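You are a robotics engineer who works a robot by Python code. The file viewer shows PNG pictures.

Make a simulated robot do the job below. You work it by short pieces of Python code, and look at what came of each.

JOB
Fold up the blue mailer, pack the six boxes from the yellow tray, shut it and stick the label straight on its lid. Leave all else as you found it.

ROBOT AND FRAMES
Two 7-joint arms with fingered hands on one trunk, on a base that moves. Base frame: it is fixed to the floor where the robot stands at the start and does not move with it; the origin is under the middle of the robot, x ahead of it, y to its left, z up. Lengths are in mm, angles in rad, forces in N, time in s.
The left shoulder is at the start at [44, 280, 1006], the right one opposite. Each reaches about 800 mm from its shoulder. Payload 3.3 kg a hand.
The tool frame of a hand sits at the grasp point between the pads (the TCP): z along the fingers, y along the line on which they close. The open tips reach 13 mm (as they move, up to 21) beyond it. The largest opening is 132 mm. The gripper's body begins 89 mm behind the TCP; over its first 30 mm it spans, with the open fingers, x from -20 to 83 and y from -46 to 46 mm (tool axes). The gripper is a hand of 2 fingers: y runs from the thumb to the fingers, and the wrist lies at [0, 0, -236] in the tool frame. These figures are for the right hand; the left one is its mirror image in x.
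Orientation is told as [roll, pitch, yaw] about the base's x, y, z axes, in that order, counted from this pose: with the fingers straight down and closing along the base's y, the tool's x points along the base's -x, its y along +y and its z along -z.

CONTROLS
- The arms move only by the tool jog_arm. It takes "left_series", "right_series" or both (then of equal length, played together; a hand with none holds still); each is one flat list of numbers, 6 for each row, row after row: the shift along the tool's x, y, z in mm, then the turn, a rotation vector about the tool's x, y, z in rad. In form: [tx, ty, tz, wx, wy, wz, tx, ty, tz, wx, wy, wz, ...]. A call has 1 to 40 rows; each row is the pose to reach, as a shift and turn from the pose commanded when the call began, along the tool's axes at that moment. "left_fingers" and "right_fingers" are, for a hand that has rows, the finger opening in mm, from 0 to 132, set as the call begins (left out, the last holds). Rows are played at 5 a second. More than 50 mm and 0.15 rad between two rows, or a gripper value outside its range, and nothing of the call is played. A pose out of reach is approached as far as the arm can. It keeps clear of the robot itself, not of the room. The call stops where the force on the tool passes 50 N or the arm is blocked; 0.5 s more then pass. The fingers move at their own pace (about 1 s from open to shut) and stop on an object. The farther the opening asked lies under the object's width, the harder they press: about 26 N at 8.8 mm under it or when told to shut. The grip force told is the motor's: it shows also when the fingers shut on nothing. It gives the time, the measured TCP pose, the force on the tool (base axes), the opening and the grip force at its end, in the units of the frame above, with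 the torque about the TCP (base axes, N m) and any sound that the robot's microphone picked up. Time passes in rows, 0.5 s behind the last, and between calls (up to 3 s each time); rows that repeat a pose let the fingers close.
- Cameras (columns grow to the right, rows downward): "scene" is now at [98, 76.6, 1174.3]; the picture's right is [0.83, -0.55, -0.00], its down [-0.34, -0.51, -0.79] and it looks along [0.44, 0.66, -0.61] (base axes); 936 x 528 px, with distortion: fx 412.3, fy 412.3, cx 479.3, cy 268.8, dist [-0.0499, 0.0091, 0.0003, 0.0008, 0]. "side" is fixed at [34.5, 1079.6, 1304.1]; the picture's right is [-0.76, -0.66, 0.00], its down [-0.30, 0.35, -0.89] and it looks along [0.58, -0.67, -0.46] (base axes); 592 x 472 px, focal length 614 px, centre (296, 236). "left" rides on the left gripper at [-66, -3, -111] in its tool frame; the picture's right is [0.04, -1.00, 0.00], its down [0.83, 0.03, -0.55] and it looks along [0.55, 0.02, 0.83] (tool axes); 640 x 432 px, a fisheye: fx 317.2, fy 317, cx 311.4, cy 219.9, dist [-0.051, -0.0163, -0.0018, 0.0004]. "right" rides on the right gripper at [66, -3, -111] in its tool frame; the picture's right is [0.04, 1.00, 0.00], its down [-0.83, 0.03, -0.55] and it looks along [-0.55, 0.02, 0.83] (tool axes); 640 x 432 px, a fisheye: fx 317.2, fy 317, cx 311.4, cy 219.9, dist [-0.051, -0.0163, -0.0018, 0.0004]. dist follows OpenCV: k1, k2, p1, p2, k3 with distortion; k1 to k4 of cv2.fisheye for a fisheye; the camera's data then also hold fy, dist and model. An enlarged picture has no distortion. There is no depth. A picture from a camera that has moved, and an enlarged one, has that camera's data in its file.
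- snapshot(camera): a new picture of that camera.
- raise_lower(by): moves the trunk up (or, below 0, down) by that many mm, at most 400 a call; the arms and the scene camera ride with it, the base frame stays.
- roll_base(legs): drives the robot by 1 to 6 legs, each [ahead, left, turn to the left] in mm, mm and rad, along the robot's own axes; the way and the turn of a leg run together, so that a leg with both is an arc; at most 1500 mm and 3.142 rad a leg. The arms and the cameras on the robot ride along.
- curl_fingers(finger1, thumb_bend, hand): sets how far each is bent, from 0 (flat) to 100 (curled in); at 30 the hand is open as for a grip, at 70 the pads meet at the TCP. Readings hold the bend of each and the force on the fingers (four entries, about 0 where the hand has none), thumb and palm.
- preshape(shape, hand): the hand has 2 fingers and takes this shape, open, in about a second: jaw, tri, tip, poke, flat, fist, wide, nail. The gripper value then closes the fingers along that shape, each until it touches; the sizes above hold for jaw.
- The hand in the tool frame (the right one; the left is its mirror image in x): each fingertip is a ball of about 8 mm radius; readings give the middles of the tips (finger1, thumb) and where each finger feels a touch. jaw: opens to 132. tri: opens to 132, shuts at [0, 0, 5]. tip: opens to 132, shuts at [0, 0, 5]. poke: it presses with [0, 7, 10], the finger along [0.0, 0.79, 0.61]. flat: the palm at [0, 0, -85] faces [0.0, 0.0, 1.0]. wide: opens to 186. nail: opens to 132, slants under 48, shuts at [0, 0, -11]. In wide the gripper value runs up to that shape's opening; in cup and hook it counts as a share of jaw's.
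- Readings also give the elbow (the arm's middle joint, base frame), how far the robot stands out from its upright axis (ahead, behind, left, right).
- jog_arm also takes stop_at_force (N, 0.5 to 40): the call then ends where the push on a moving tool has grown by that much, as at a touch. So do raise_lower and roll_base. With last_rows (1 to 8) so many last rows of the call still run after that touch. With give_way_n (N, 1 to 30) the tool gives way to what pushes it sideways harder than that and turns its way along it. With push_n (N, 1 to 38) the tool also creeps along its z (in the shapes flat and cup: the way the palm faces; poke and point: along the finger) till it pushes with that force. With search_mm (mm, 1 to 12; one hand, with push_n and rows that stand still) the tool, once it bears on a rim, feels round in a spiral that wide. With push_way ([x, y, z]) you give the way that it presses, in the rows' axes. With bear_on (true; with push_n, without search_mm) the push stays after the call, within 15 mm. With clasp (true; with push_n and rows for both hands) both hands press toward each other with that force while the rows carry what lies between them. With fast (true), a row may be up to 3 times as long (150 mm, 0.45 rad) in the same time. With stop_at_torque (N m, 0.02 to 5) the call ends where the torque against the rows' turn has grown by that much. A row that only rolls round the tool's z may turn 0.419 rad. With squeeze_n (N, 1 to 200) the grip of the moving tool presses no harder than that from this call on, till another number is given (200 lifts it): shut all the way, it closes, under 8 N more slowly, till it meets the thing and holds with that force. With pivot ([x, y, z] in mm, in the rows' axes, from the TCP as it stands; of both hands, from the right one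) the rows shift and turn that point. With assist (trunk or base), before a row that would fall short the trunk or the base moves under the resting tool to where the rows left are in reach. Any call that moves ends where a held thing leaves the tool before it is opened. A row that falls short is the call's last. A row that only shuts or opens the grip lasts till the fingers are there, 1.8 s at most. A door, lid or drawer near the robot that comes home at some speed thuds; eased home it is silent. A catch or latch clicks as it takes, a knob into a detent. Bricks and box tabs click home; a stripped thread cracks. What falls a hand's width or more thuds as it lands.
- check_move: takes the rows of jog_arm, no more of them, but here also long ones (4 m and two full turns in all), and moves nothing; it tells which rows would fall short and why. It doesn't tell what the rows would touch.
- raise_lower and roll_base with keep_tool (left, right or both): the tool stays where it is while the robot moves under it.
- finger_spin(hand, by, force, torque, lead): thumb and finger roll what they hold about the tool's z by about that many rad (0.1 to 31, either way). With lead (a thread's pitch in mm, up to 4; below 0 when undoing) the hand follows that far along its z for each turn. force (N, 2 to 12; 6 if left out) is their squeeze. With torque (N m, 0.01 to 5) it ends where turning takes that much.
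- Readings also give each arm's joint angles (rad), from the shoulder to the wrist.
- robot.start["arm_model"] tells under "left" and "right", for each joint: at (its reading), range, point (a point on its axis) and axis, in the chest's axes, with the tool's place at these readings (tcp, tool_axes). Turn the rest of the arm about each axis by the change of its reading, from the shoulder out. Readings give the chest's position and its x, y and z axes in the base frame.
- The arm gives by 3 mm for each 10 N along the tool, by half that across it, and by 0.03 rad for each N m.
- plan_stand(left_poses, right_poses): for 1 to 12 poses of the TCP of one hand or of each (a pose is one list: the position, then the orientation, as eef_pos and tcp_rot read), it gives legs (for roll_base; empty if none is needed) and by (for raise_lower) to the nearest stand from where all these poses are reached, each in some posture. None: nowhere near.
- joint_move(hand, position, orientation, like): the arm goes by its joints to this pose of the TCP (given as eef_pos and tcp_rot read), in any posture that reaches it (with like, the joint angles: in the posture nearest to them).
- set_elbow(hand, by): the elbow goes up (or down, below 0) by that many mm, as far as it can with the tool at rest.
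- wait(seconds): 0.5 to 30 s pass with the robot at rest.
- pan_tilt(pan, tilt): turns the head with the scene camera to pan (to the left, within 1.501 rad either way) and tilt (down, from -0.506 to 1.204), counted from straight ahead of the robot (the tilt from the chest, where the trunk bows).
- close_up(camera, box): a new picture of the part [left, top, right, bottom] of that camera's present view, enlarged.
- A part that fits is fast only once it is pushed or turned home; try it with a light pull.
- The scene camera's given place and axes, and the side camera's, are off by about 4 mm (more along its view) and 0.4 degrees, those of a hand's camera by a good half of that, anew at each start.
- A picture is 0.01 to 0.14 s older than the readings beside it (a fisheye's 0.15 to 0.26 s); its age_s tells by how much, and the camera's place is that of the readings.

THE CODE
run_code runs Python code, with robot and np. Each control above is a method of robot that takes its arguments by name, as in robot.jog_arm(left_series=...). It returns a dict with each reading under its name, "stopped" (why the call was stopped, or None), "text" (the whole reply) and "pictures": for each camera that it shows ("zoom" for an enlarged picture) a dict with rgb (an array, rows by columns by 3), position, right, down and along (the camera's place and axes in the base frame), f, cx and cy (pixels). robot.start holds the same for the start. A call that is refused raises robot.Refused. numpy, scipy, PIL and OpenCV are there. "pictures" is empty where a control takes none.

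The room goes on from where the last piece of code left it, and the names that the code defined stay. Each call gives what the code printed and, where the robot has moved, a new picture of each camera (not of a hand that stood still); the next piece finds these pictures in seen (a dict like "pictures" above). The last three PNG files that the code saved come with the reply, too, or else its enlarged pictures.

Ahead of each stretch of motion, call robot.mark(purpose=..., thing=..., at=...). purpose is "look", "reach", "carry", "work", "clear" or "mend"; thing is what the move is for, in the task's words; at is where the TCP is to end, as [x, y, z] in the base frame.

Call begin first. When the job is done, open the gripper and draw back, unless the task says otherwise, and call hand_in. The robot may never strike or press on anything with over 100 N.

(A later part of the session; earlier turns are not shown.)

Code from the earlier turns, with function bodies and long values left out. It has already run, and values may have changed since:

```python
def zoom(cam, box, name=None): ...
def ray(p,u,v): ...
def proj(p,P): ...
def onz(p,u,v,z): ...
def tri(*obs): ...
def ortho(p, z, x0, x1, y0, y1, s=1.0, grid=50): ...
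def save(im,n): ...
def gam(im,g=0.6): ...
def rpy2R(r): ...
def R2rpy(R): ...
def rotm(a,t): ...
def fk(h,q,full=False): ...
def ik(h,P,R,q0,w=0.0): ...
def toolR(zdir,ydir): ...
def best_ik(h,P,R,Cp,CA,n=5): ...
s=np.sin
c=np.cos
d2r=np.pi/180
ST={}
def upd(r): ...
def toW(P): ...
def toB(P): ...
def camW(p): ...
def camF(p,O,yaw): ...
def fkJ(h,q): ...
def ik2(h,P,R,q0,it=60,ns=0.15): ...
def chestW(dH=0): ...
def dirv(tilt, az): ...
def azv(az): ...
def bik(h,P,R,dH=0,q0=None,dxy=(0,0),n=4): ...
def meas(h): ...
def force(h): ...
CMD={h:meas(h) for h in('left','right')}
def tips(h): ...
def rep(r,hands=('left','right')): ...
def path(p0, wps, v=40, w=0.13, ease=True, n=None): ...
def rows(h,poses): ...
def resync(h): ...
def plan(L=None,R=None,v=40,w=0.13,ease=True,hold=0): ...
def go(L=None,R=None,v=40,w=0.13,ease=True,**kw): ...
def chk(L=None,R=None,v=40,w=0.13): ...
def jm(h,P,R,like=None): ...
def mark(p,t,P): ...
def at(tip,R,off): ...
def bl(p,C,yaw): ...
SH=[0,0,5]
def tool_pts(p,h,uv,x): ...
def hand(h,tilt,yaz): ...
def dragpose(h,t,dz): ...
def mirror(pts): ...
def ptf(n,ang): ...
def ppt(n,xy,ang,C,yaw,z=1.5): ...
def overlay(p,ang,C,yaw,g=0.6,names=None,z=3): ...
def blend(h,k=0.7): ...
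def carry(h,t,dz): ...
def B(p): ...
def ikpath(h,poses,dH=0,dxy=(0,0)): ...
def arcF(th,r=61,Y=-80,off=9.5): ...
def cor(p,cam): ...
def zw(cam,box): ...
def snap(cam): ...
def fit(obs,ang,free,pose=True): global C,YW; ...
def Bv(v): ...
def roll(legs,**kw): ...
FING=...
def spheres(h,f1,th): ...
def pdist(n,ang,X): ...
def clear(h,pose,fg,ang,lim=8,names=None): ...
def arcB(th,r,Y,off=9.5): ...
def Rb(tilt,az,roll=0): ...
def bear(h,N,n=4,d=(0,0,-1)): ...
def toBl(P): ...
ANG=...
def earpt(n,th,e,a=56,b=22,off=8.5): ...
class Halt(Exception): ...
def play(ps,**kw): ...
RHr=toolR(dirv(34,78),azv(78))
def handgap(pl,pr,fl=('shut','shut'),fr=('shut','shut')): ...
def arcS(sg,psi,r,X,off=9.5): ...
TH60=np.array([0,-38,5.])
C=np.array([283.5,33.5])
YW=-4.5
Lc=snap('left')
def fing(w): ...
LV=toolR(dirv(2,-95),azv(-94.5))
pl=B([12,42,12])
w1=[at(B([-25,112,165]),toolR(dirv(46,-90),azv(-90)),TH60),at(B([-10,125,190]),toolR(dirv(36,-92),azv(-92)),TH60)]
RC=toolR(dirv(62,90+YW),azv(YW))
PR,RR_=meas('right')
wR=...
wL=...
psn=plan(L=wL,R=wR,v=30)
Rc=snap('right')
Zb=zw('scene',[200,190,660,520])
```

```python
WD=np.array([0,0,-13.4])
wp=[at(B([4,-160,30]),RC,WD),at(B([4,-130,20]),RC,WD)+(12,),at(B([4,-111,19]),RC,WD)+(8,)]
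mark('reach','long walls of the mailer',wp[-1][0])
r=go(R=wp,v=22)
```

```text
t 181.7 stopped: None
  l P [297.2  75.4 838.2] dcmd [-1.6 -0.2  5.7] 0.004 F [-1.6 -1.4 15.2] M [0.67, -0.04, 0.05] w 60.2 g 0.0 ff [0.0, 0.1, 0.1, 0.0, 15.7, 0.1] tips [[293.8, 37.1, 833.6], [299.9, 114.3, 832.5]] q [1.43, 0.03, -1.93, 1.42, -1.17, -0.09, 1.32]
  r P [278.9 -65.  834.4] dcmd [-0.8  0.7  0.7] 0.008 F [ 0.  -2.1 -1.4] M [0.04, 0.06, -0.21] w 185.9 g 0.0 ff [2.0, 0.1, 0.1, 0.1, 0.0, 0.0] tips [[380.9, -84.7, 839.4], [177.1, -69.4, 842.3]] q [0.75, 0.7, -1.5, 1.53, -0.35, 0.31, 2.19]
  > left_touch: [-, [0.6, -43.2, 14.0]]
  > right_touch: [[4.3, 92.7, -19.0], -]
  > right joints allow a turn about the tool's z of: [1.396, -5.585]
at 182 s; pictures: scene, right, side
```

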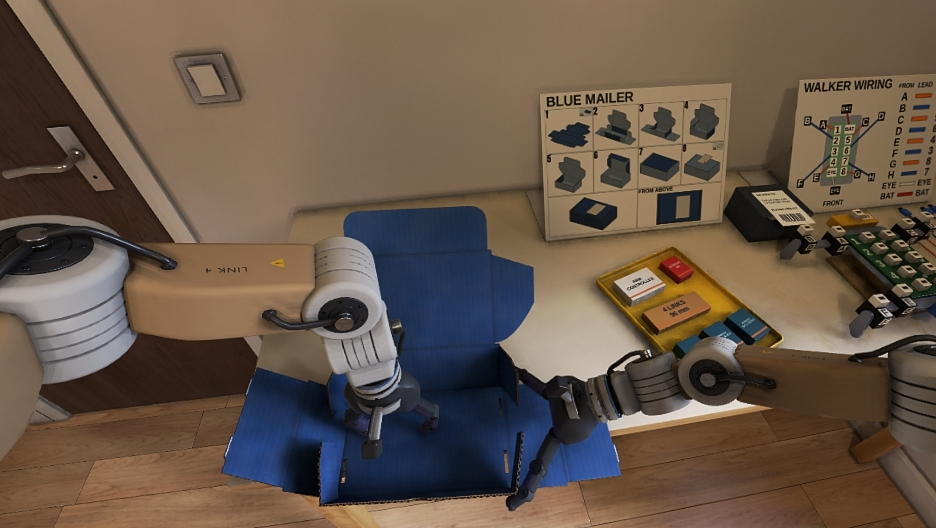

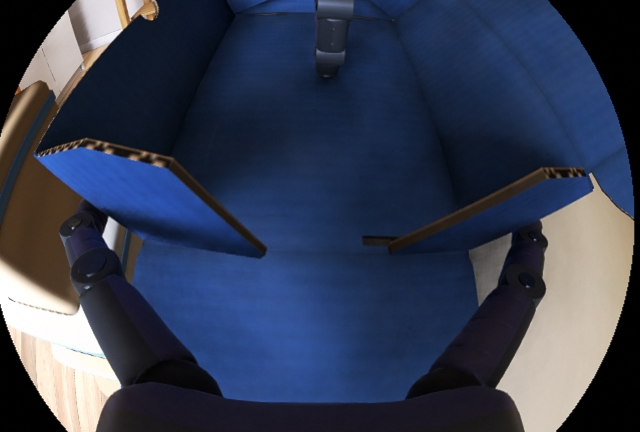

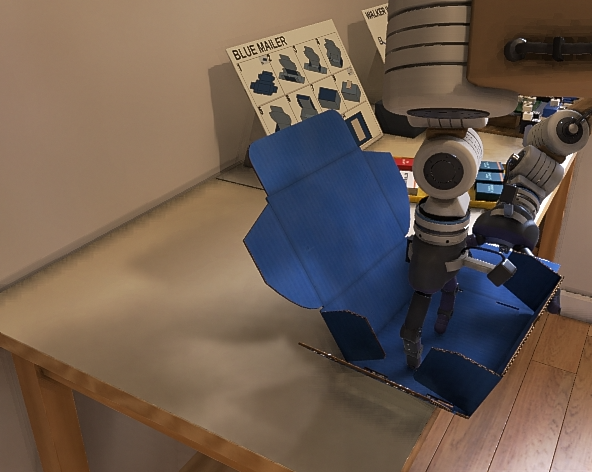

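```python
mark('work','long walls of the mailer',at(B([0,-112,30]),RC,WD)[0])
ps={'right':[at(B([4-4*t,-111-1.5*t,19+12*t]),RC,WD) for t in np.linspace(0.1,1,8)]}
r=play(ps,rf=120,squeeze_n=7.5,hold=3)
print(ST['right_fingertips'])
Zb=zw('scene',[200,150,660,520]);save(gam(Zb['rgb']),'a.png')
```

```text
t 184.4 stopped: None
  l P [297.6  74.4 836.9] dcmd [ 0.1 -1.2  3.3] 0.002 F [-1.7  0.9 13.4] M [0.5, 0.03, 0.07] w 60.5 g 0.1 ff [1.3, 0.0, 0.0, 0.0, 12.7, 0.1] tips [[294.2, 36.1, 832.3], [301.3, 114.1, 831.5]] q [1.43, 0.03, -1.93, 1.42, -1.17, -0.09, 1.32]
  r P [275.3 -70.2 844.8] dcmd [-0.3 -3.3 -0.9] 0.008 F [ 0.7 -5.8 -3.6] M [0.02, 0.07, -0.12] w 161.9 g 7.9 ff [5.0, 0.0, 0.0, 0.0, 3.8, 0.0] tips [[362.5, -80.8, 845.6], [189.0, -65.8, 846.8]] q [0.78, 0.74, -1.53, 1.59, -0.34, 0.29, 2.22]
  > left_touch: [[1.1, 38.9, 14.5], [1.4, -43.3, 13.2]]
  > right_touch: [[1.0, 79.8, -12.3], [0.9, -79.2, -11.3]]
  > right joints allow a turn about the tool's z of: [0.873, -5.585]
[[-0.4, 87.7, -4.0], [0.0, -86.4, -2.8]]
at 184 s; pictures: scene, right, side, a.png
```

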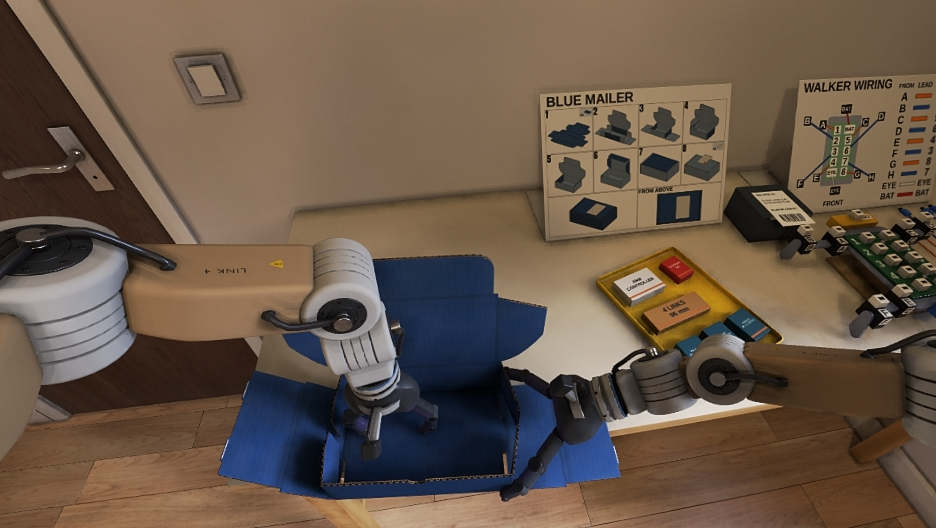

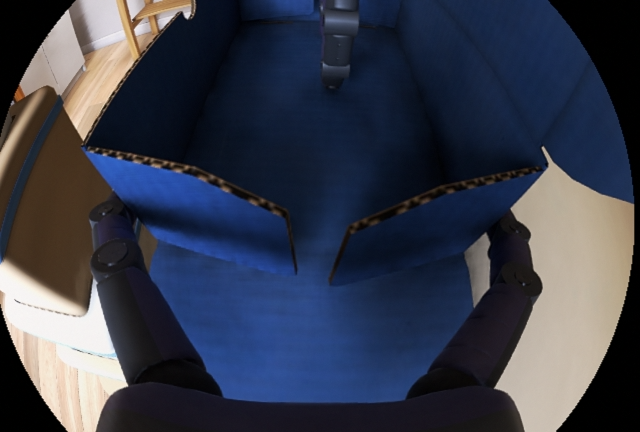

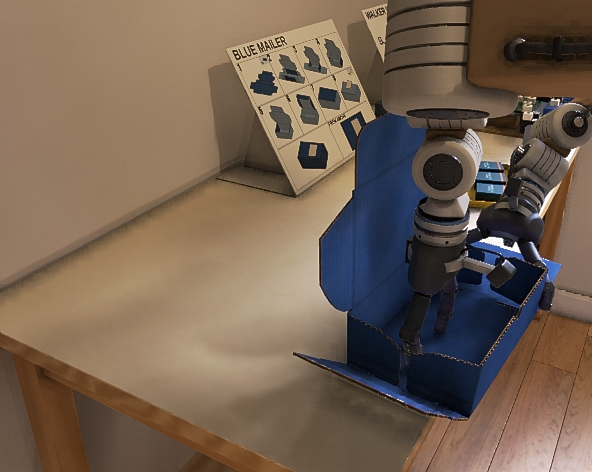

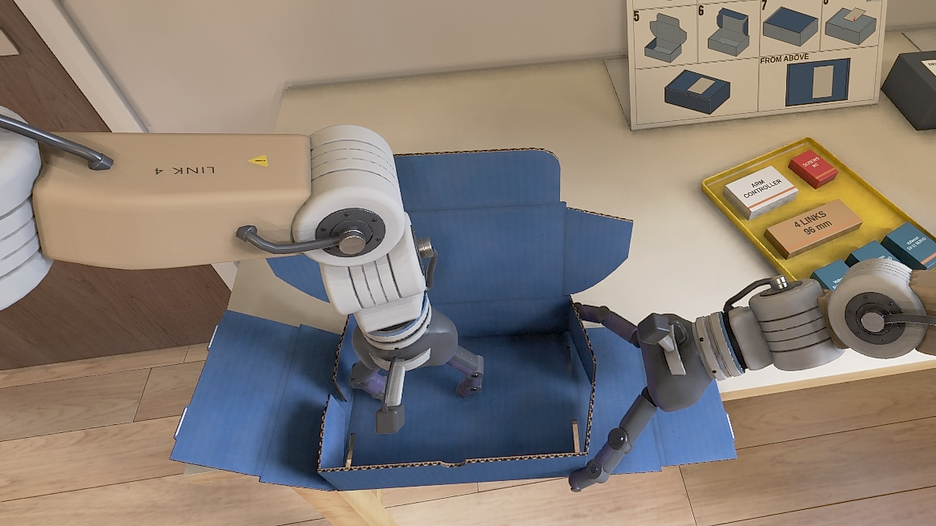

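```python
Zs=zw('side',[280,230,580,440]);Rc=snap('right')
A2={**ANG,'front':88,'back':88,'lid':3,'outL':40,'bearL':82,'fearL':82}
save(overlay(Zs,A2,C,YW,names=['base','front','back','bearL','fearL','outL','inL']),'a.png')
save(overlay(Rc,A2,C,YW,names=['base','front','back','bearR','fearR','outR']),'b.png')
Zb=zw('scene',[210,330,560,520]);save(gam(Zb['rgb']),'c.png')
```

```text
at 184 s; pictures: a.png, b.png, c.png
```

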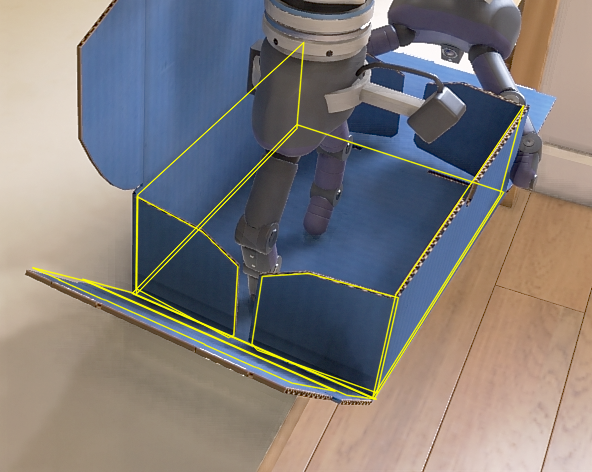

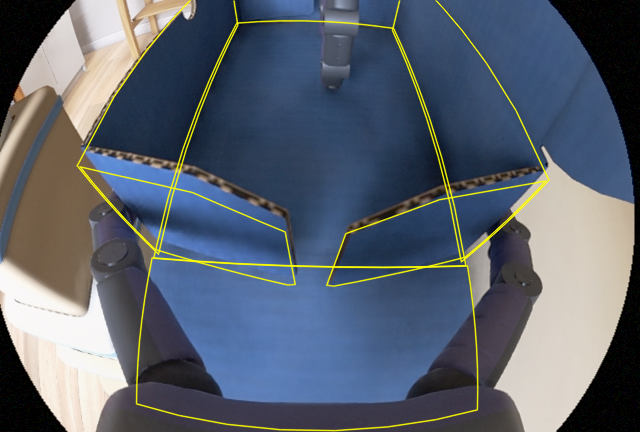

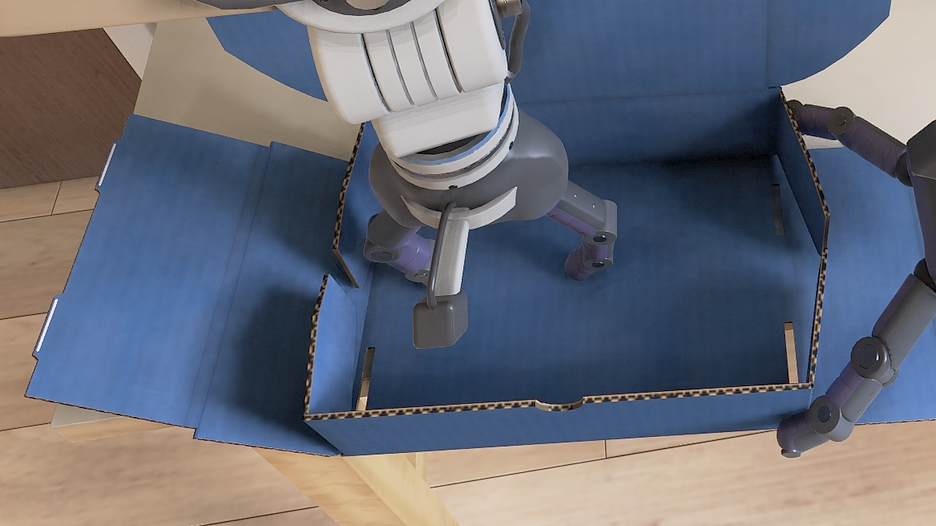

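```python
ANG=dict(A2)
PR,RR_=CMD['right'];Pm=meas('right')[0]
Pr=Pm+Bv([0,-1,-2.5])
PL,RL_=meas('left')
C_old=C.copy();C=C+[28,0]
def LT(t): return toolR(dirv(t,-90+YW),azv(-90+YW))
F60=np.array([0,38.2,5.])
XO=-8
wL=[(PL+[0,0,30],RL_,15),(PL+[5,15,110],LT(8)),at(B([XO,150,175]),LT(28),F60),at(B([XO,250,150]),LT(44),F60),at(B([XO,272,100]),LT(48),F60)+(20,),at(B([XO,262,80]),LT(48),F60)+(12,)]
ps=plan(L=wL,v=30);n=len(ps['left'])
sm=lambda t:(lambda u:u*u*(3-2*u))(min(1,max(0,t)))
ps['right']=[(PR+(Pr-PR)*sm((i+1)/2)+np.array([28,0,0])*sm((i-5)/8),RR_) for i in range(n)]
print(n,robot.check_move(**{h+'_series':rows(h,p) for h,p in ps.items()})['text'])
for i in range(6,n,2): print(i,clear('left',ps['left'][i],('60','60'),ANG,8))
mark('reach','left side flap of the mailer',ps['left'][-1][0])
r=play(ps)
print(ST['right_fingertips'])
Rc=snap('right');Zb=zw('scene',[210,300,560,520])
save(overlay(Zb,ANG,C,YW,names=['base','front','back','bearR','fearR','outR','inL','outL']),'a.png')
```

```text
20 every row is in reach
left fingertips at the last pose, as now bent (base frame): [[298.0, 738.0, 898.0], [293.0, 789.0, 841.0]]
right fingertips at the last pose, as now bent (base frame): [[429.0, 377.0, 844.0], [255.0, 360.0, 844.0]]
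6 {}
8 {}
10 {}
12 {}
14 {}
16 {}
18 {}
t 189.5 stopped: None
  l P [328.  325.3 873.4] dcmd [ 1.6  0.8 -2.6] 0.021 F [ 0.3 -0.2 -1. ] M [-0.01, 0.0, 0.02] w 59.5 g 0.0 ff [0.0, 0.0, 0.0, 0.1, 0.1, 0.0] tips [[324.8, 296.3, 898.8], [329.7, 345.9, 840.7]] q [1.28, 0.87, -1.92, 0.98, -0.83, 0.99, 0.19]
  r P [304.  -68.8 843. ] dcmd [0.8 2.3 0.7] 0.008 F [-0.3  0.4  1.9] M [0.01, 0.04, 0.07] w 158.7 g 8.0 ff [5.3, 0.0, 0.0, 0.0, 6.1, 0.0] tips [[387.1, -77.5, 843.6], [218.6, -63.8, 844.2]] q [0.82, 0.68, -1.52, 1.46, -0.38, 0.37, 2.21]
  > right_touch: [[0.3, 77.2, -9.0], [0.0, -76.7, -8.2]]
  > left joints allow a turn about the tool's z of: [3.84, -3.316]
  > right joints allow a turn about the tool's z of: [1.396, -5.76]
[[0.0, 83.5, -2.5], [-0.2, -85.6, -1.8]]
at 190 s; pictures: scene, right, left, side, a.png
```

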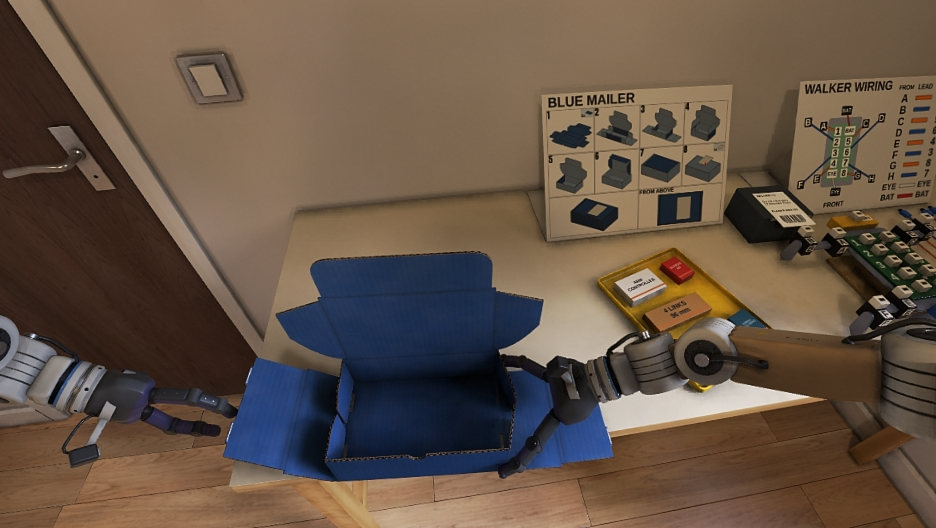

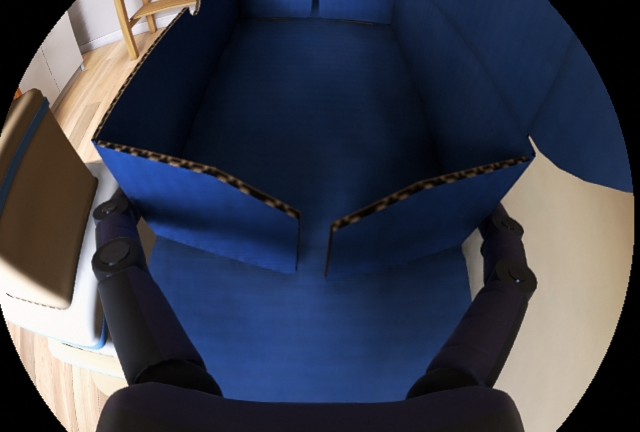

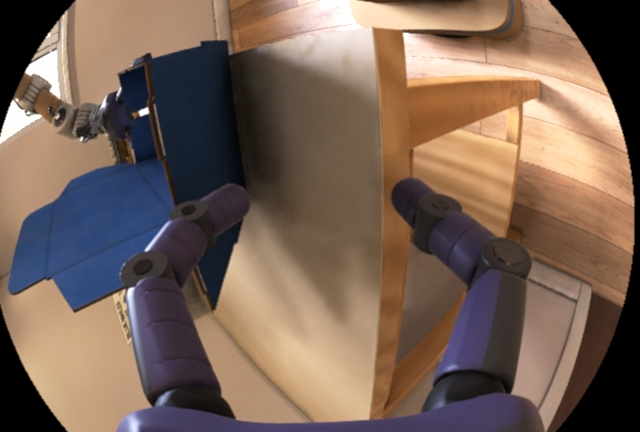

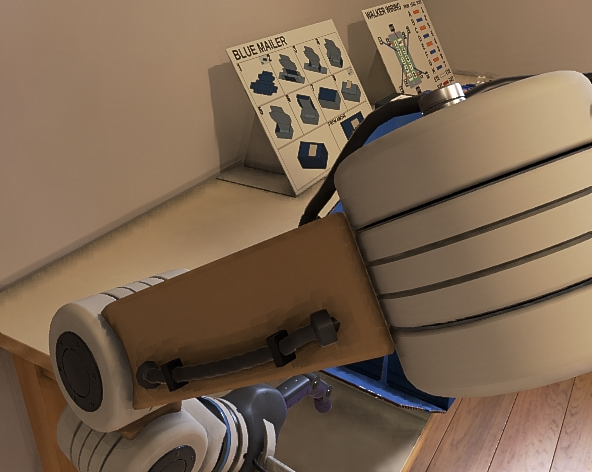

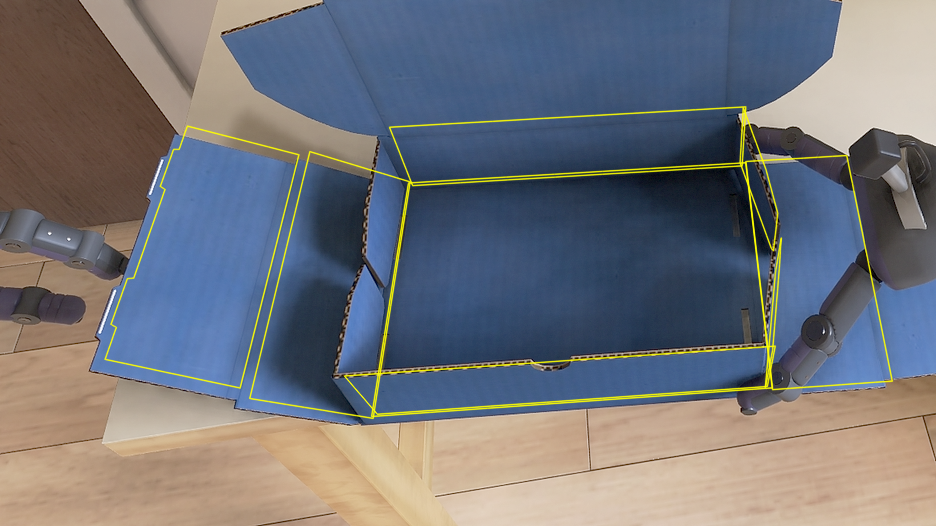

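```python
ANG=fit([(Zb,'inL',(70.5,271.5,3),(177,135)),(Zb,'inL',(-70.5,271.5,3),(91,370)),(Zb,'outL',(-78,194,3),(235,407)),(Zb,'outL',(78,194,3),(299,157)),(Zb,'front',(-149.5,117.5),(336,376)),(Zb,'front',(-149.5,-117.5),(764,345)),(Zb,'front',(-149.5,11),(533,361)),(Zb,'front',(-77,117.5,0),(362,423)),(Zb,'back',(149.5,117.5),(378,137)),(Zb,'back',(149.5,-117.5),(740,115)),(Zb,'base',(-25,-114.3,3),(745,309)),(Zb,'dustL',(271,173.5),(222,35))],ANG,['outL','front','back','lid'])
print(toBl(tips('left')[0]),[toBl(t) for t in tips('right')])
save(overlay(snap('left'),ANG,C,YW,names=['inL','outL','br'+'L']),'a.png')
```

```text
C [308.7  38.9] yaw -4.5 {'outL': np.float64(38.1), 'front': np.float64(92.2), 'back': np.float64(92.1), 'lid': np.float64(0.6)} res [1.8 1.1 0.8 0.2 1.  0.7 0.6 3.  0.9 1.1 0.1 0.1]
[ -4.3 257.9  77.8] [array([  87.4, -109.9,   22.6]), array([ -81.7, -109.5,   23.2])]
at 190 s; pictures: a.png
```

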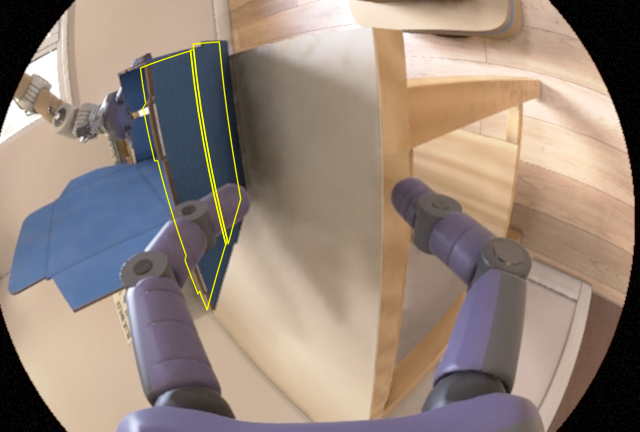

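```python
def arcI(sg,phi,r,X,off=9.5,b1=None):
    b=(phi/2 if b1 is None else b1)*d2r;f=phi*d2r
    Y=120.3-6.5*s(b)-r*s(f)+off*c(f);z=75.2+6.5*c(b)+r*c(f)+off*s(f)
    return B([X,sg*Y,z])
wp=[at(B([XO,246,73]),LT(48),F60)+(10,),at(B([XO,232,77]),LT(48),F60)+(12,)]+[at(arcS(1,psi,r_,XO,off=o),LT(t),F60)+(16,) for psi,r_,o,t in[(50,137,12,47),(63,138,9.5,44),(77,139,9.5,39),(89,140,9.5,35)]]
wp+=[at(arcI(1,ph_,r_,XO),LT(t),F60)+(6,) for ph_,r_,t in[(10,56,33),(24,53,32),(45,52,30)]]
ikpath('left',[p[:2] for p in wp[::2]])
for p,(psi,ph_) in zip(wp[2:],[(50,0),(63,0),(77,0),(89,0),(90,10),(90,24),(90,45)]): print(psi,ph_,clear('left',p,('60','60'),{**ANG,'outL':psi,'brL':ph_/2,'inL':ph_/2},6))
mark('work','left side wall of the mailer',wp[-1][0])
r=go(L=wp,v=16,hold=2)
Zb=zw('scene',[210,300,560,520]);save(overlay(Zb,{**ANG,'outL':90,'brL':22,'inL':23},C,YW,names=['base','front','back','inL','outL']),'a.png')
```

```text
[322. 314. 869.] [1.26, 0.9, -1.89, 1.08, -0.78, 0.9, 0.26] e 0.0 m 0.67 elb [ 154.  489. 1205.] wr [ 336.  489. 1027.]
   [320. 286. 895.] [1.31, 0.96, -1.83, 1.3, -0.8, 0.76, 0.38] e 0.0 m 0.67 elb [ 144.  501. 1220.] wr [ 334.  458. 1056.]
   [316. 233. 936.] [1.45, 0.98, -1.78, 1.66, -0.86, 0.46, 0.67] e 0.0 m 0.61 elb [ 149.  503. 1247.] wr [ 328.  381. 1119.]
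   [313. 193. 943.] [1.53, 0.87, -1.81, 1.79, -0.87, 0.3, 0.87] e 0.0 m 0.59 elb [ 172.  483. 1260.] wr [ 323.  322. 1141.]
   [310. 163. 931.] [1.53, 0.77, -1.83, 1.81, -0.86, 0.2, 0.97] e 0.0 m 0.60 elb [ 193.  460. 1258.] wr [ 320.  280. 1136.]
50 0 {'f1_1/inL': (1, 'o'), 'f1_2/inL': (-1, 'o')}
63 0 {'f1_1/inL': (3, 'o'), 'f1_2/inL': (0, 'o')}
77 0 {'f1_1/inL': (6, 'o'), 'f1_2/inL': (0, 'o')}
89 0 {'f1_2/inL': (0, 'o')}
90 10 {'f1_2/inL': (0, 'o')}
90 24 {'f1_2/inL': (0, 'o')}
90 45 {'f1_2/inL': (0, 'o')}
t 194.0 stopped: None
  l P [309.7 163.  931.8] dcmd [-0.8  0.5  0.9] 0.011 F [0.3 2.1 2. ] M [-0.05, 0.04, 0.03] w 59.3 g 0.0 ff [2.3, 0.0, 0.0, 0.0, 0.0, 0.0] tips [[306.3, 127.5, 946.7], [311.9, 193.0, 907.3]] q [1.42, 0.79, -1.66, 1.81, -0.97, 0.17, 0.93]
  r P [304.  -70.5 841.7] dcmd [ 0.8  0.6 -0.6] 0.005 F [-0.1 -1.7 -1.6] M [0.04, -0.04, 0.04] w 159.8 g 6.9 ff [8.1, 0.0, 0.1, 0.1, 8.4, 0.0] tips [[389.9, -79.9, 842.6], [218.5, -65.8, 842.7]] q [0.82, 0.69, -1.52, 1.46, -0.38, 0.37, 2.21]
  > left_touch: [[2.3, 37.7, 15.0], -]
  > right_touch: [[-0.1, 77.6, -18.5], [0.5, -77.3, -18.3]]
  > left joints allow a turn about the tool's z of: [4.189, -2.094]
at 194 s; pictures: scene, left, side, a.png
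```

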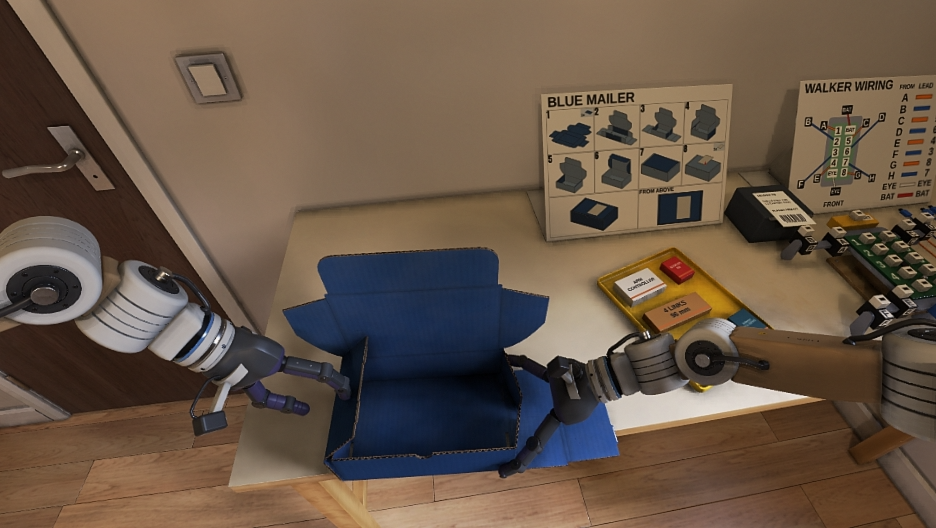

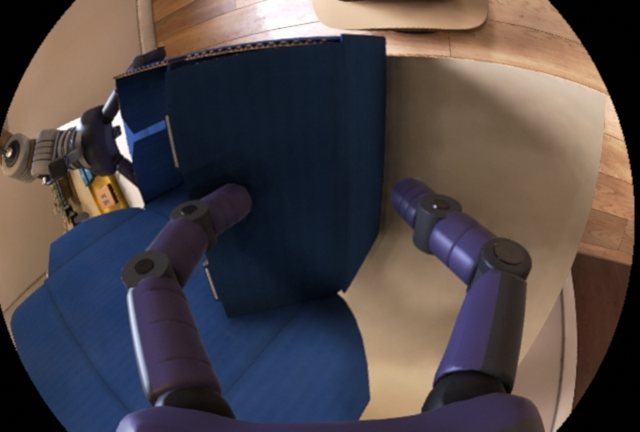

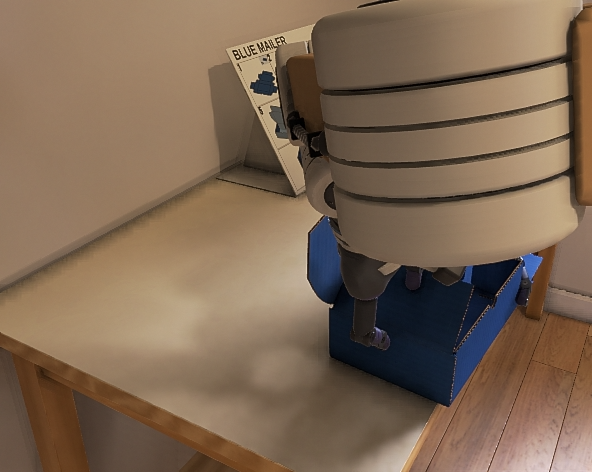

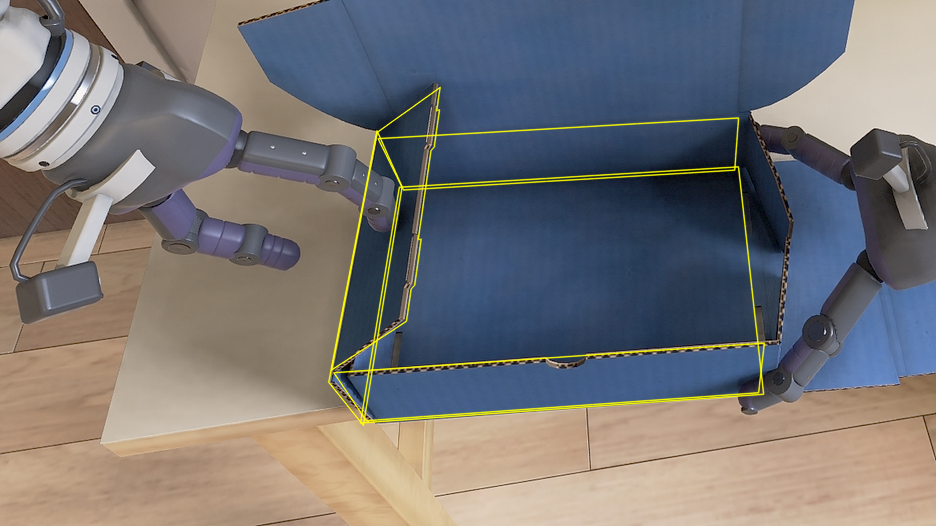

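```python
ANG=fit([(Zb,'front',(-149.5,-117.5),(780,343)),(Zb,'front',(-149.5,11),(548,360)),(Zb,'front',(-149.5,-11),(586,358)),(Zb,'front',(-77,117.5,0),(376,421)),(Zb,'back',(149.5,-117.5),(752,113)),(Zb,'base',(-25,-114.3,3),(760,308)),(Zb,'base',(-25,114.3,3),(400,333)),(Zb,'dustL',(271,173.5),(239,26)),(Zb,'outL',(-78,194),(331,378)),(Zb,'inL',(-70.5,271.5),(400,322)),(Zb,'inL',(70.5,271.5),(437,84))],{**ANG,'outL':85,'brL':20,'inL':20},['outL','front','back','inL'])
wp=[at(arcI(1,ph_,r_,XO),LT(t),F60) for ph_,r_,t in[(58,52,30),(75,52,30),(90,51,30),(108,50,30)]]
for p in wp: print(toBl(p[0]+p[1]@F60),toBl(p[0]+p[1]@TH60))
mark('work','left side wall of the mailer',wp[-1][0])
r=go(L=wp,v=9,hold=2)
Zb=zw('scene',[260,300,560,500]);save(gam(Zb['rgb']),'a.png')
```

```text
C [308.   29.9] yaw -4.8 {'outL': np.float64(84.8), 'front': np.float64(92.5), 'back': np.float64(90.8), 'inL': np.float64(28.1)} res [0.8 0.8 0.7 2.8 0.2 1.2 1.5 0.3 1.4 1.9 0. ]
[ -8.   78.1 116.5] [ -8.  144.1  78.4]
[ -8.   68.6 103. ] [ -8.  134.6  64.9]
[-8.  64.7 89.3] [ -8.  130.7  51.2]
[-8.  64.6 72.6] [ -8.  130.5  34.5]
t 196.9 stopped: None
  l P [309.3 131.6 880.8] dcmd [0.9 1.2 2. ] 0.010 F [-0.   2.2  4.7] M [-0.03, 0.02, 0.01] w 59.3 g 1.1 ff [2.8, 0.1, 0.0, 0.1, 2.9, 0.0] tips [[306.8, 95.5, 896.1], [311.4, 158.9, 858.3]] q [1.31, 0.67, -1.69, 1.7, -0.89, 0.08, 0.89]
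  r P [304.  -70.7 841.7] dcmd [-0.1 -0.6 -0.2] 0.003 F [-0.5 -2.1 -1.1] M [0.01, -0.02, -0.02] w 159.8 g 7.6 ff [8.5, 0.0, 0.0, 0.0, 8.6, 0.0] tips [[389.9, -79.9, 843.1], [218.5, -65.7, 842.7]] q [0.82, 0.69, -1.52, 1.46, -0.38, 0.37, 2.21]
  > left_touch: [[0.3, 36.4, 11.0], [0.3, -29.3, 8.7]]
  > right_touch: [[0.0, 78.1, -18.1], [-0.2, -77.2, -18.3]]
  > left joints allow a turn about the tool's z of: [4.189, -2.269]
at 197 s; pictures: scene, left, side, a.png
```

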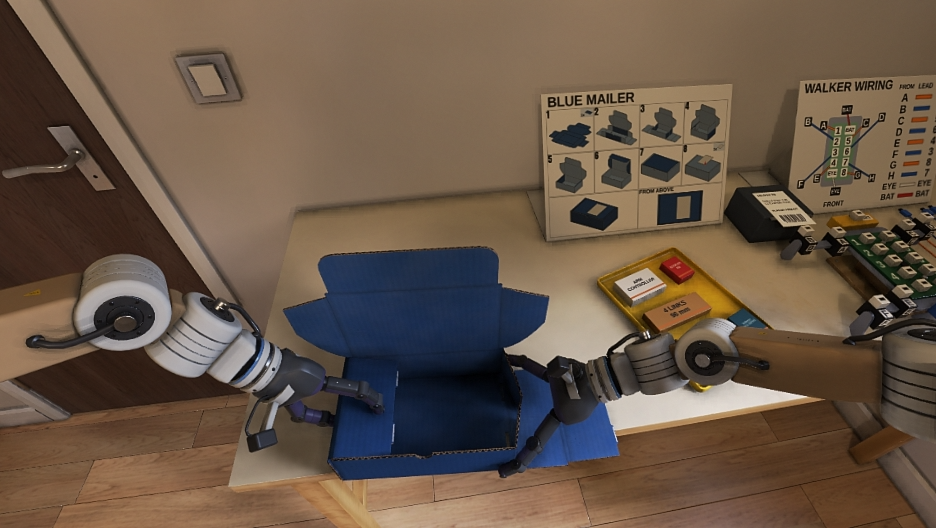

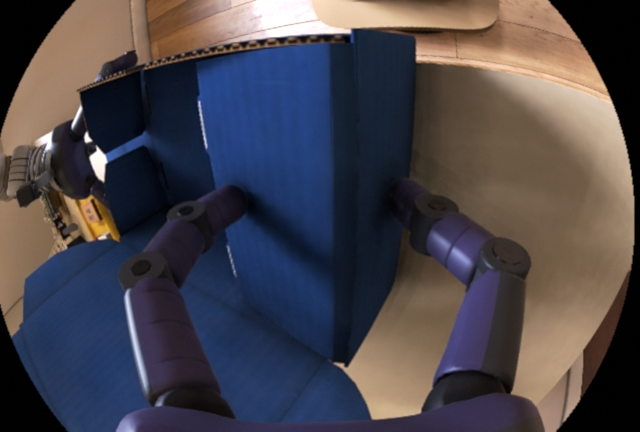

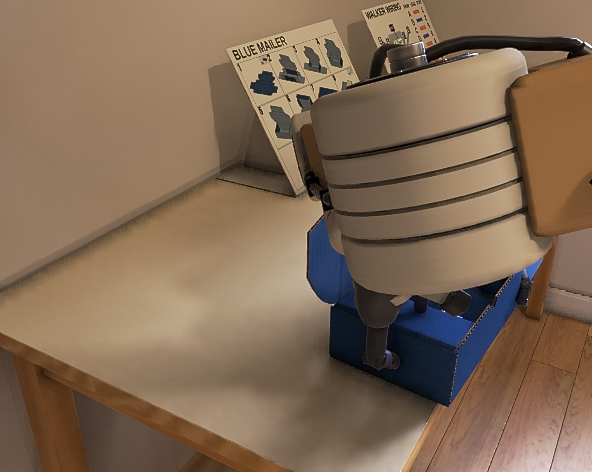

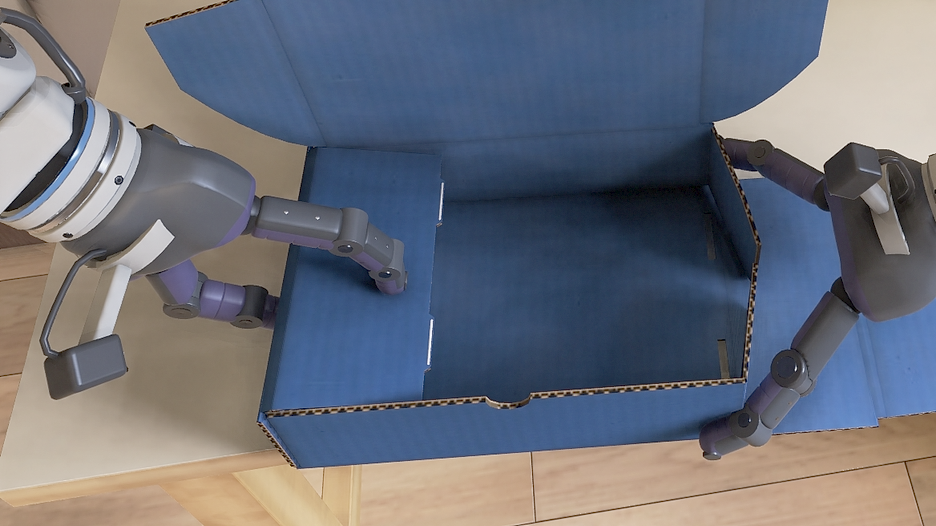

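```python
def thp(sg,w,t,Y,z,X,Rf): return at(B([X,sg*Y,z]),Rf(t),[0,-(w/2+8.2),5])
mark('work','left side wall of the mailer',B([XO,117,32]))
play({'left':[thp(1,w,t,129.5,z,XO,LT) for w,t,z in[(54,27,35),(49,23,35.5),(48,19,36)]]},lf=48,squeeze_n=14,quiet=True)
r=play({'left':[thp(1,w,t,129.5,z,XO,LT) for w,t,z in[(40,14,36),(33,10,35.5),(31,6,35)]]},lf=31,hold=1)
print([toBl(t) for t in tips('left')])
Zb=zw('scene',[260,300,560,500]);save(gam(Zb['rgb']),'a.png')
```

```text
t 199.3 stopped: None
  l P [309.2 137.3 862.3] dcmd [ 0.3  0.6 -1.1] 0.006 F [-0.9  1.3  1.7] M [0.02, -0.02, 0.03] w 35.4 g 7.8 ff [2.6, 0.1, 0.1, 0.0, 4.4, 0.0] tips [[306.8, 111.4, 860.2], [311.8, 160.1, 854.2]] q [1.44, 0.34, -1.81, 1.63, -1.18, -0.11, 1.18]
  r P [304.1 -70.7 841.7] dcmd [-0.1 -0.2 -0.2] 0.000 F [ 0.3 -1.2 -0.7] M [0.01, -0.04, 0.03] w 159.7 g 7.5 ff [8.3, 0.0, 0.0, 0.1, 8.6, 0.0] tips [[390.1, -79.7, 843.1], [218.6, -65.7, 842.7]] q [0.82, 0.69, -1.52, 1.46, -0.38, 0.37, 2.21]
  > left_touch: [[0.0, 19.3, 7.2], [-0.4, -16.8, 4.6]]
  > right_touch: [[-0.1, 77.4, -17.3], [-0.3, -77.4, -17.6]]
  > left joints allow a turn about the tool's z of: [4.538, -1.92]
[array([-8. , 81.1, 39.2]), array([ -7.1, 130.1,  33.2])]
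at 200 s; pictures: scene, left, side, a.png
```

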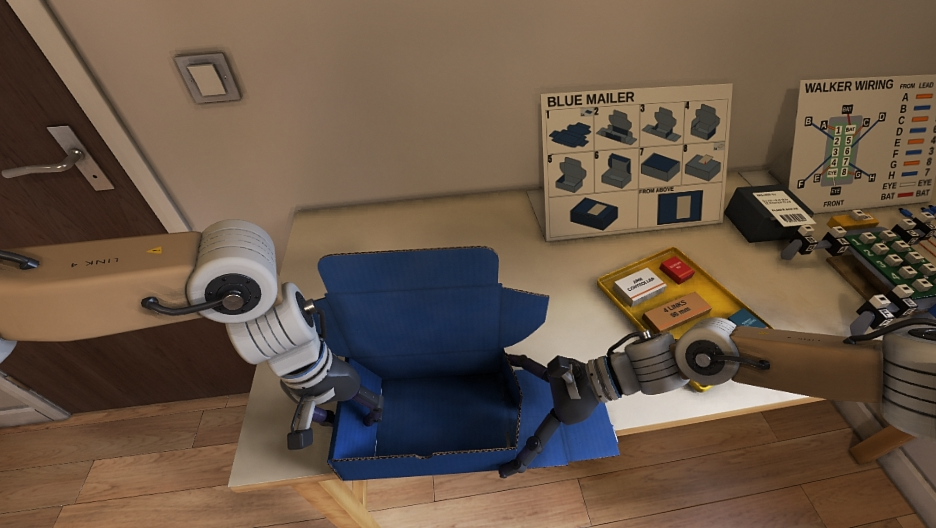

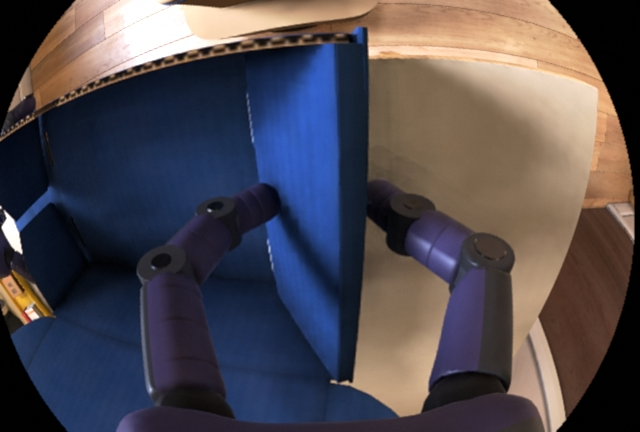

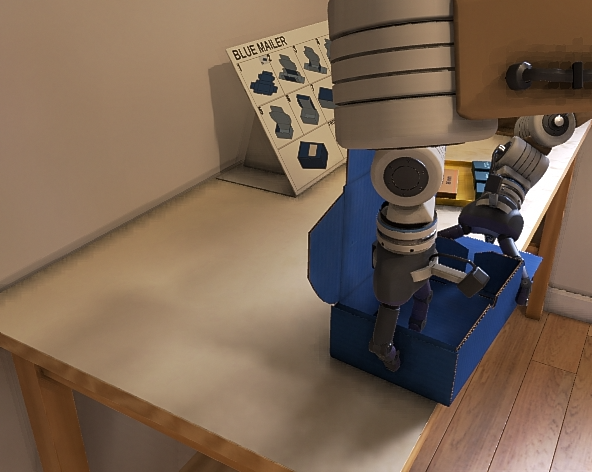

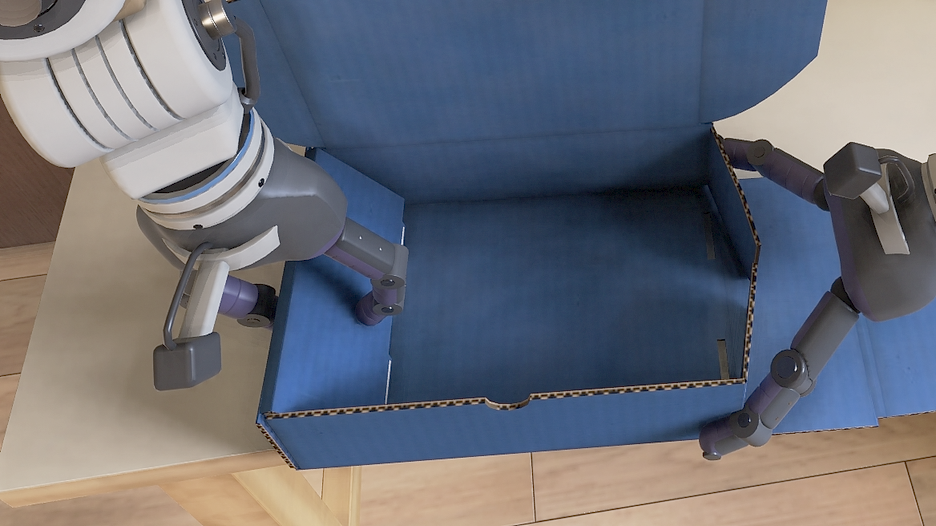

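```python
r=play({'left':[thp(1,w,t,130.5,z,XO,LT) for w,t,z in[(25,5,34),(18,3.5,33),(12,2,32),(8,1,31),(7,1,30)]]},lf=0,squeeze_n=22,hold=3)
print(r['text'][-400:])
print([toBl(t) for t in tips('left')])
Zb=zw('scene',[290,320,460,490]);save(gam(Zb['rgb'],0.5),'a.png')
Zl=zw('left',[200,20,440,400]);save(gam(Zl['rgb'],0.5),'b.png')
```

```text
t 201.6 stopped: None
  l P [310.6 147.1 858.7] dcmd [ 0.6 -1.9  2.5] 0.011 F [-2.1  0.8  7. ] M [0.0, -0.04, -0.02] w 14.6 g 21.7 ff [16.7, 0.0, 0.0, 0.0, 17.8, 0.1] tips [[309.5, 136.7, 856.7], [311.6, 157.0, 856.4]] q [1.45, 0.29, -1.84, 1.59, -1.24, -0.13, 1.21]
  r P [303.1 -72.2 842.9] dcmd [-1.  -1.5  1.2] 0.000 F [-0.2 -2.2 -0.1] M [0.02, -0.01, 0.0] w 159.8 g 7.3 ff [8.2, 0.1, 0.1, 0.0, 8.5, 0.0] tips [[389.1, -81.2, 844.3], [217.6, -67.3, 843.9]] q [0.82, 0.69, -1.52, 1.46, -0.38, 0.37, 2.21]
  > left_touch: [[0.0, 4.5, 1.4], [0.5, -3.0, 1.9]]
  > right_touch: [[0.3, 78.3, -17.8], [-0.3, -77.3, -17.8]]
  > left joints allow a turn about the tool's z of: [4.538, -1.92]
, 2.213]
right_elbow: [248.4, -24.2, 1105.6]
left joints allow a turn about the tool's z of: [4.538, -1.92]
trunk travel left (down, up): [-556.0, 205.0]
robot x, y, heading: [-24.8, 377.1, 0.179]
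stands out: [457.0, 311.0, 401.0, 510.0]
chest position: [-21.4, 376.0, 1275.0]
chest axes: [[0.9836, 0.1797, -0.0127], [-0.1797, 0.9837, 0.001], [0.0127, 0.0013, 0.9999]]
head pan, tilt: [-0.148, 0.801]
[array([ -7.5, 106.6,  35.7]), array([ -7.1, 127. ,  35.4])]
at 202 s; pictures: scene, left, side, a.png, b.png
```

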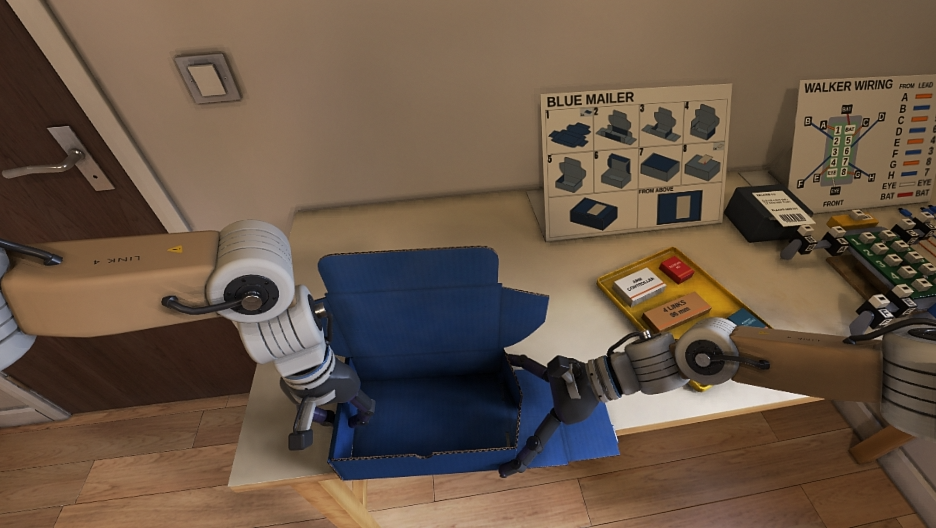

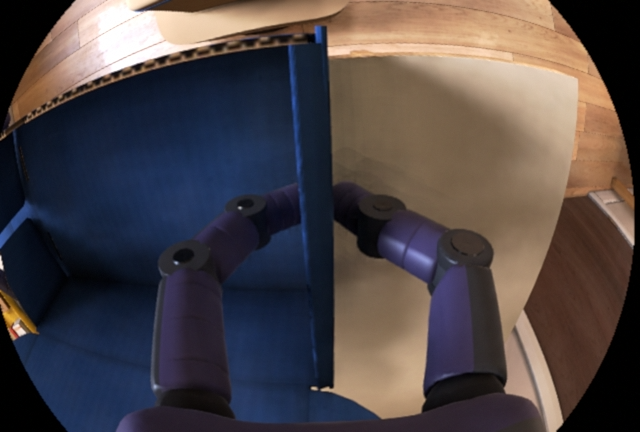

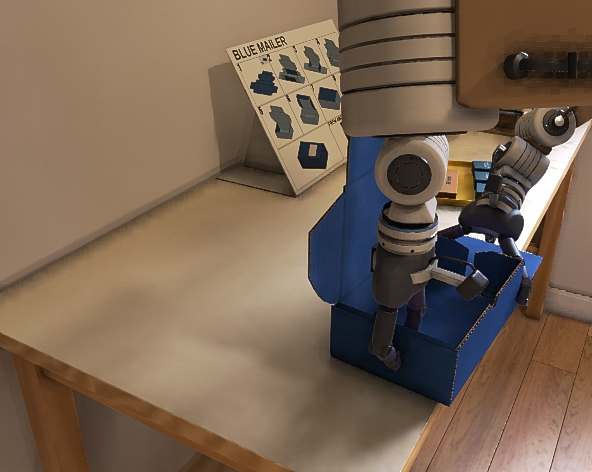

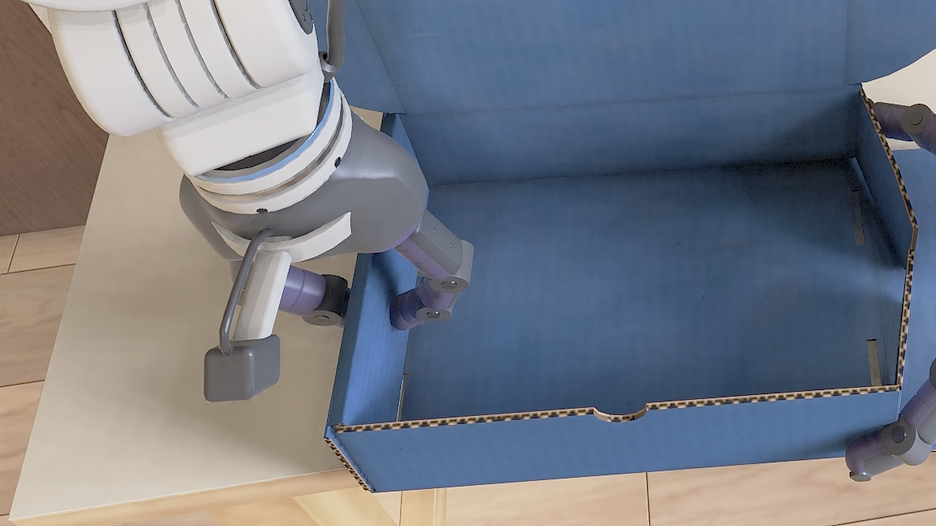

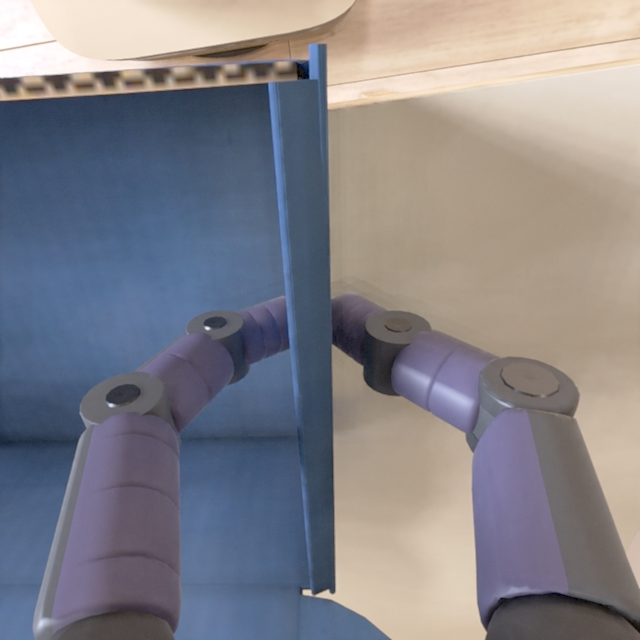

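```python
print(r['text'])
Zb=zw('scene',[325,400,385,470]);save(gam(Zb['rgb'],0.5),'a.png')
Zr=zw('right',[225,0,405,70]);save(gam(Zr['rgb'],0.45),'b.png')
Zs=zw('side',[410,320,490,410]);save(gam(Zs['rgb'],0.5),'c.png')
```

```text
time_s: 201.6
left_eef_pos: [309.6, 587.8, 858.7]
left_tcp_rot: [0.028, 0.001, -3.048]
left_force: [-2.2, 0.4, 7.0]
left_mean force: [-2.11, 1.28, 6.77]
left_moment: [0.01, -0.04, -0.02]
left_gripper_width: 14.6
left_grip_force: 21.7
left_shape: wide
left_bend: [70.0, 67.0]
left_finger forces: [16.7, 0.0, 0.0, 0.0, 17.8, 0.1]
left_fingertips: [[-0.2, 10.4, 2.3], [0.2, -10.0, 2.0]]
left_touch: [[0.0, 4.5, 1.4], [0.5, -3.0, 1.9]]
left_joint angles: [1.447, 0.288, -1.841, 1.593, -1.237, -0.127, 1.213]
left_elbow: [214.4, 762.9, 1229.9]
right_eef_pos: [341.1, 370.6, 842.9]
right_tcp_rot: [-0.007, 1.08, -1.476]
right_force: [0.2, -2.2, -0.1]
right_mean force: [0.68, -2.42, -0.32]
right_moment: [0.02, -0.01, 0.0]
right_gripper_width: 159.8
right_grip_force: 7.3
right_shape: wide
right_bend: [18.0, 13.0]
right_finger forces: [8.2, 0.1, 0.1, 0.0, 8.5, 0.0]
right_fingertips: [[0.4, 86.4, -2.9], [-0.2, -85.6, -1.8]]
right_touch: [[0.3, 78.3, -17.8], [-0.3, -77.3, -17.8]]
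right_joint angles: [0.819, 0.688, -1.517, 1.463, -0.377, 0.372, 2.213]
right_elbow: [248.4, -24.2, 1105.6]
left joints allow a turn about the tool's z of: [4.538, -1.92]
trunk travel left (down, up): [-556.0, 205.0]
robot x, y, heading: [-24.8, 377.1, 0.179]
stands out: [457.0, 311.0, 401.0, 510.0]
chest position: [-21.4, 376.0, 1275.0]
chest axes: [[0.9836, 0.1797, -0.0127], [-0.1797, 0.9837, 0.001], [0.0127, 0.0013, 0.9999]]
head pan, tilt: [-0.148, 0.801]
at 202 s; pictures: a.png, b.png, c.png
```

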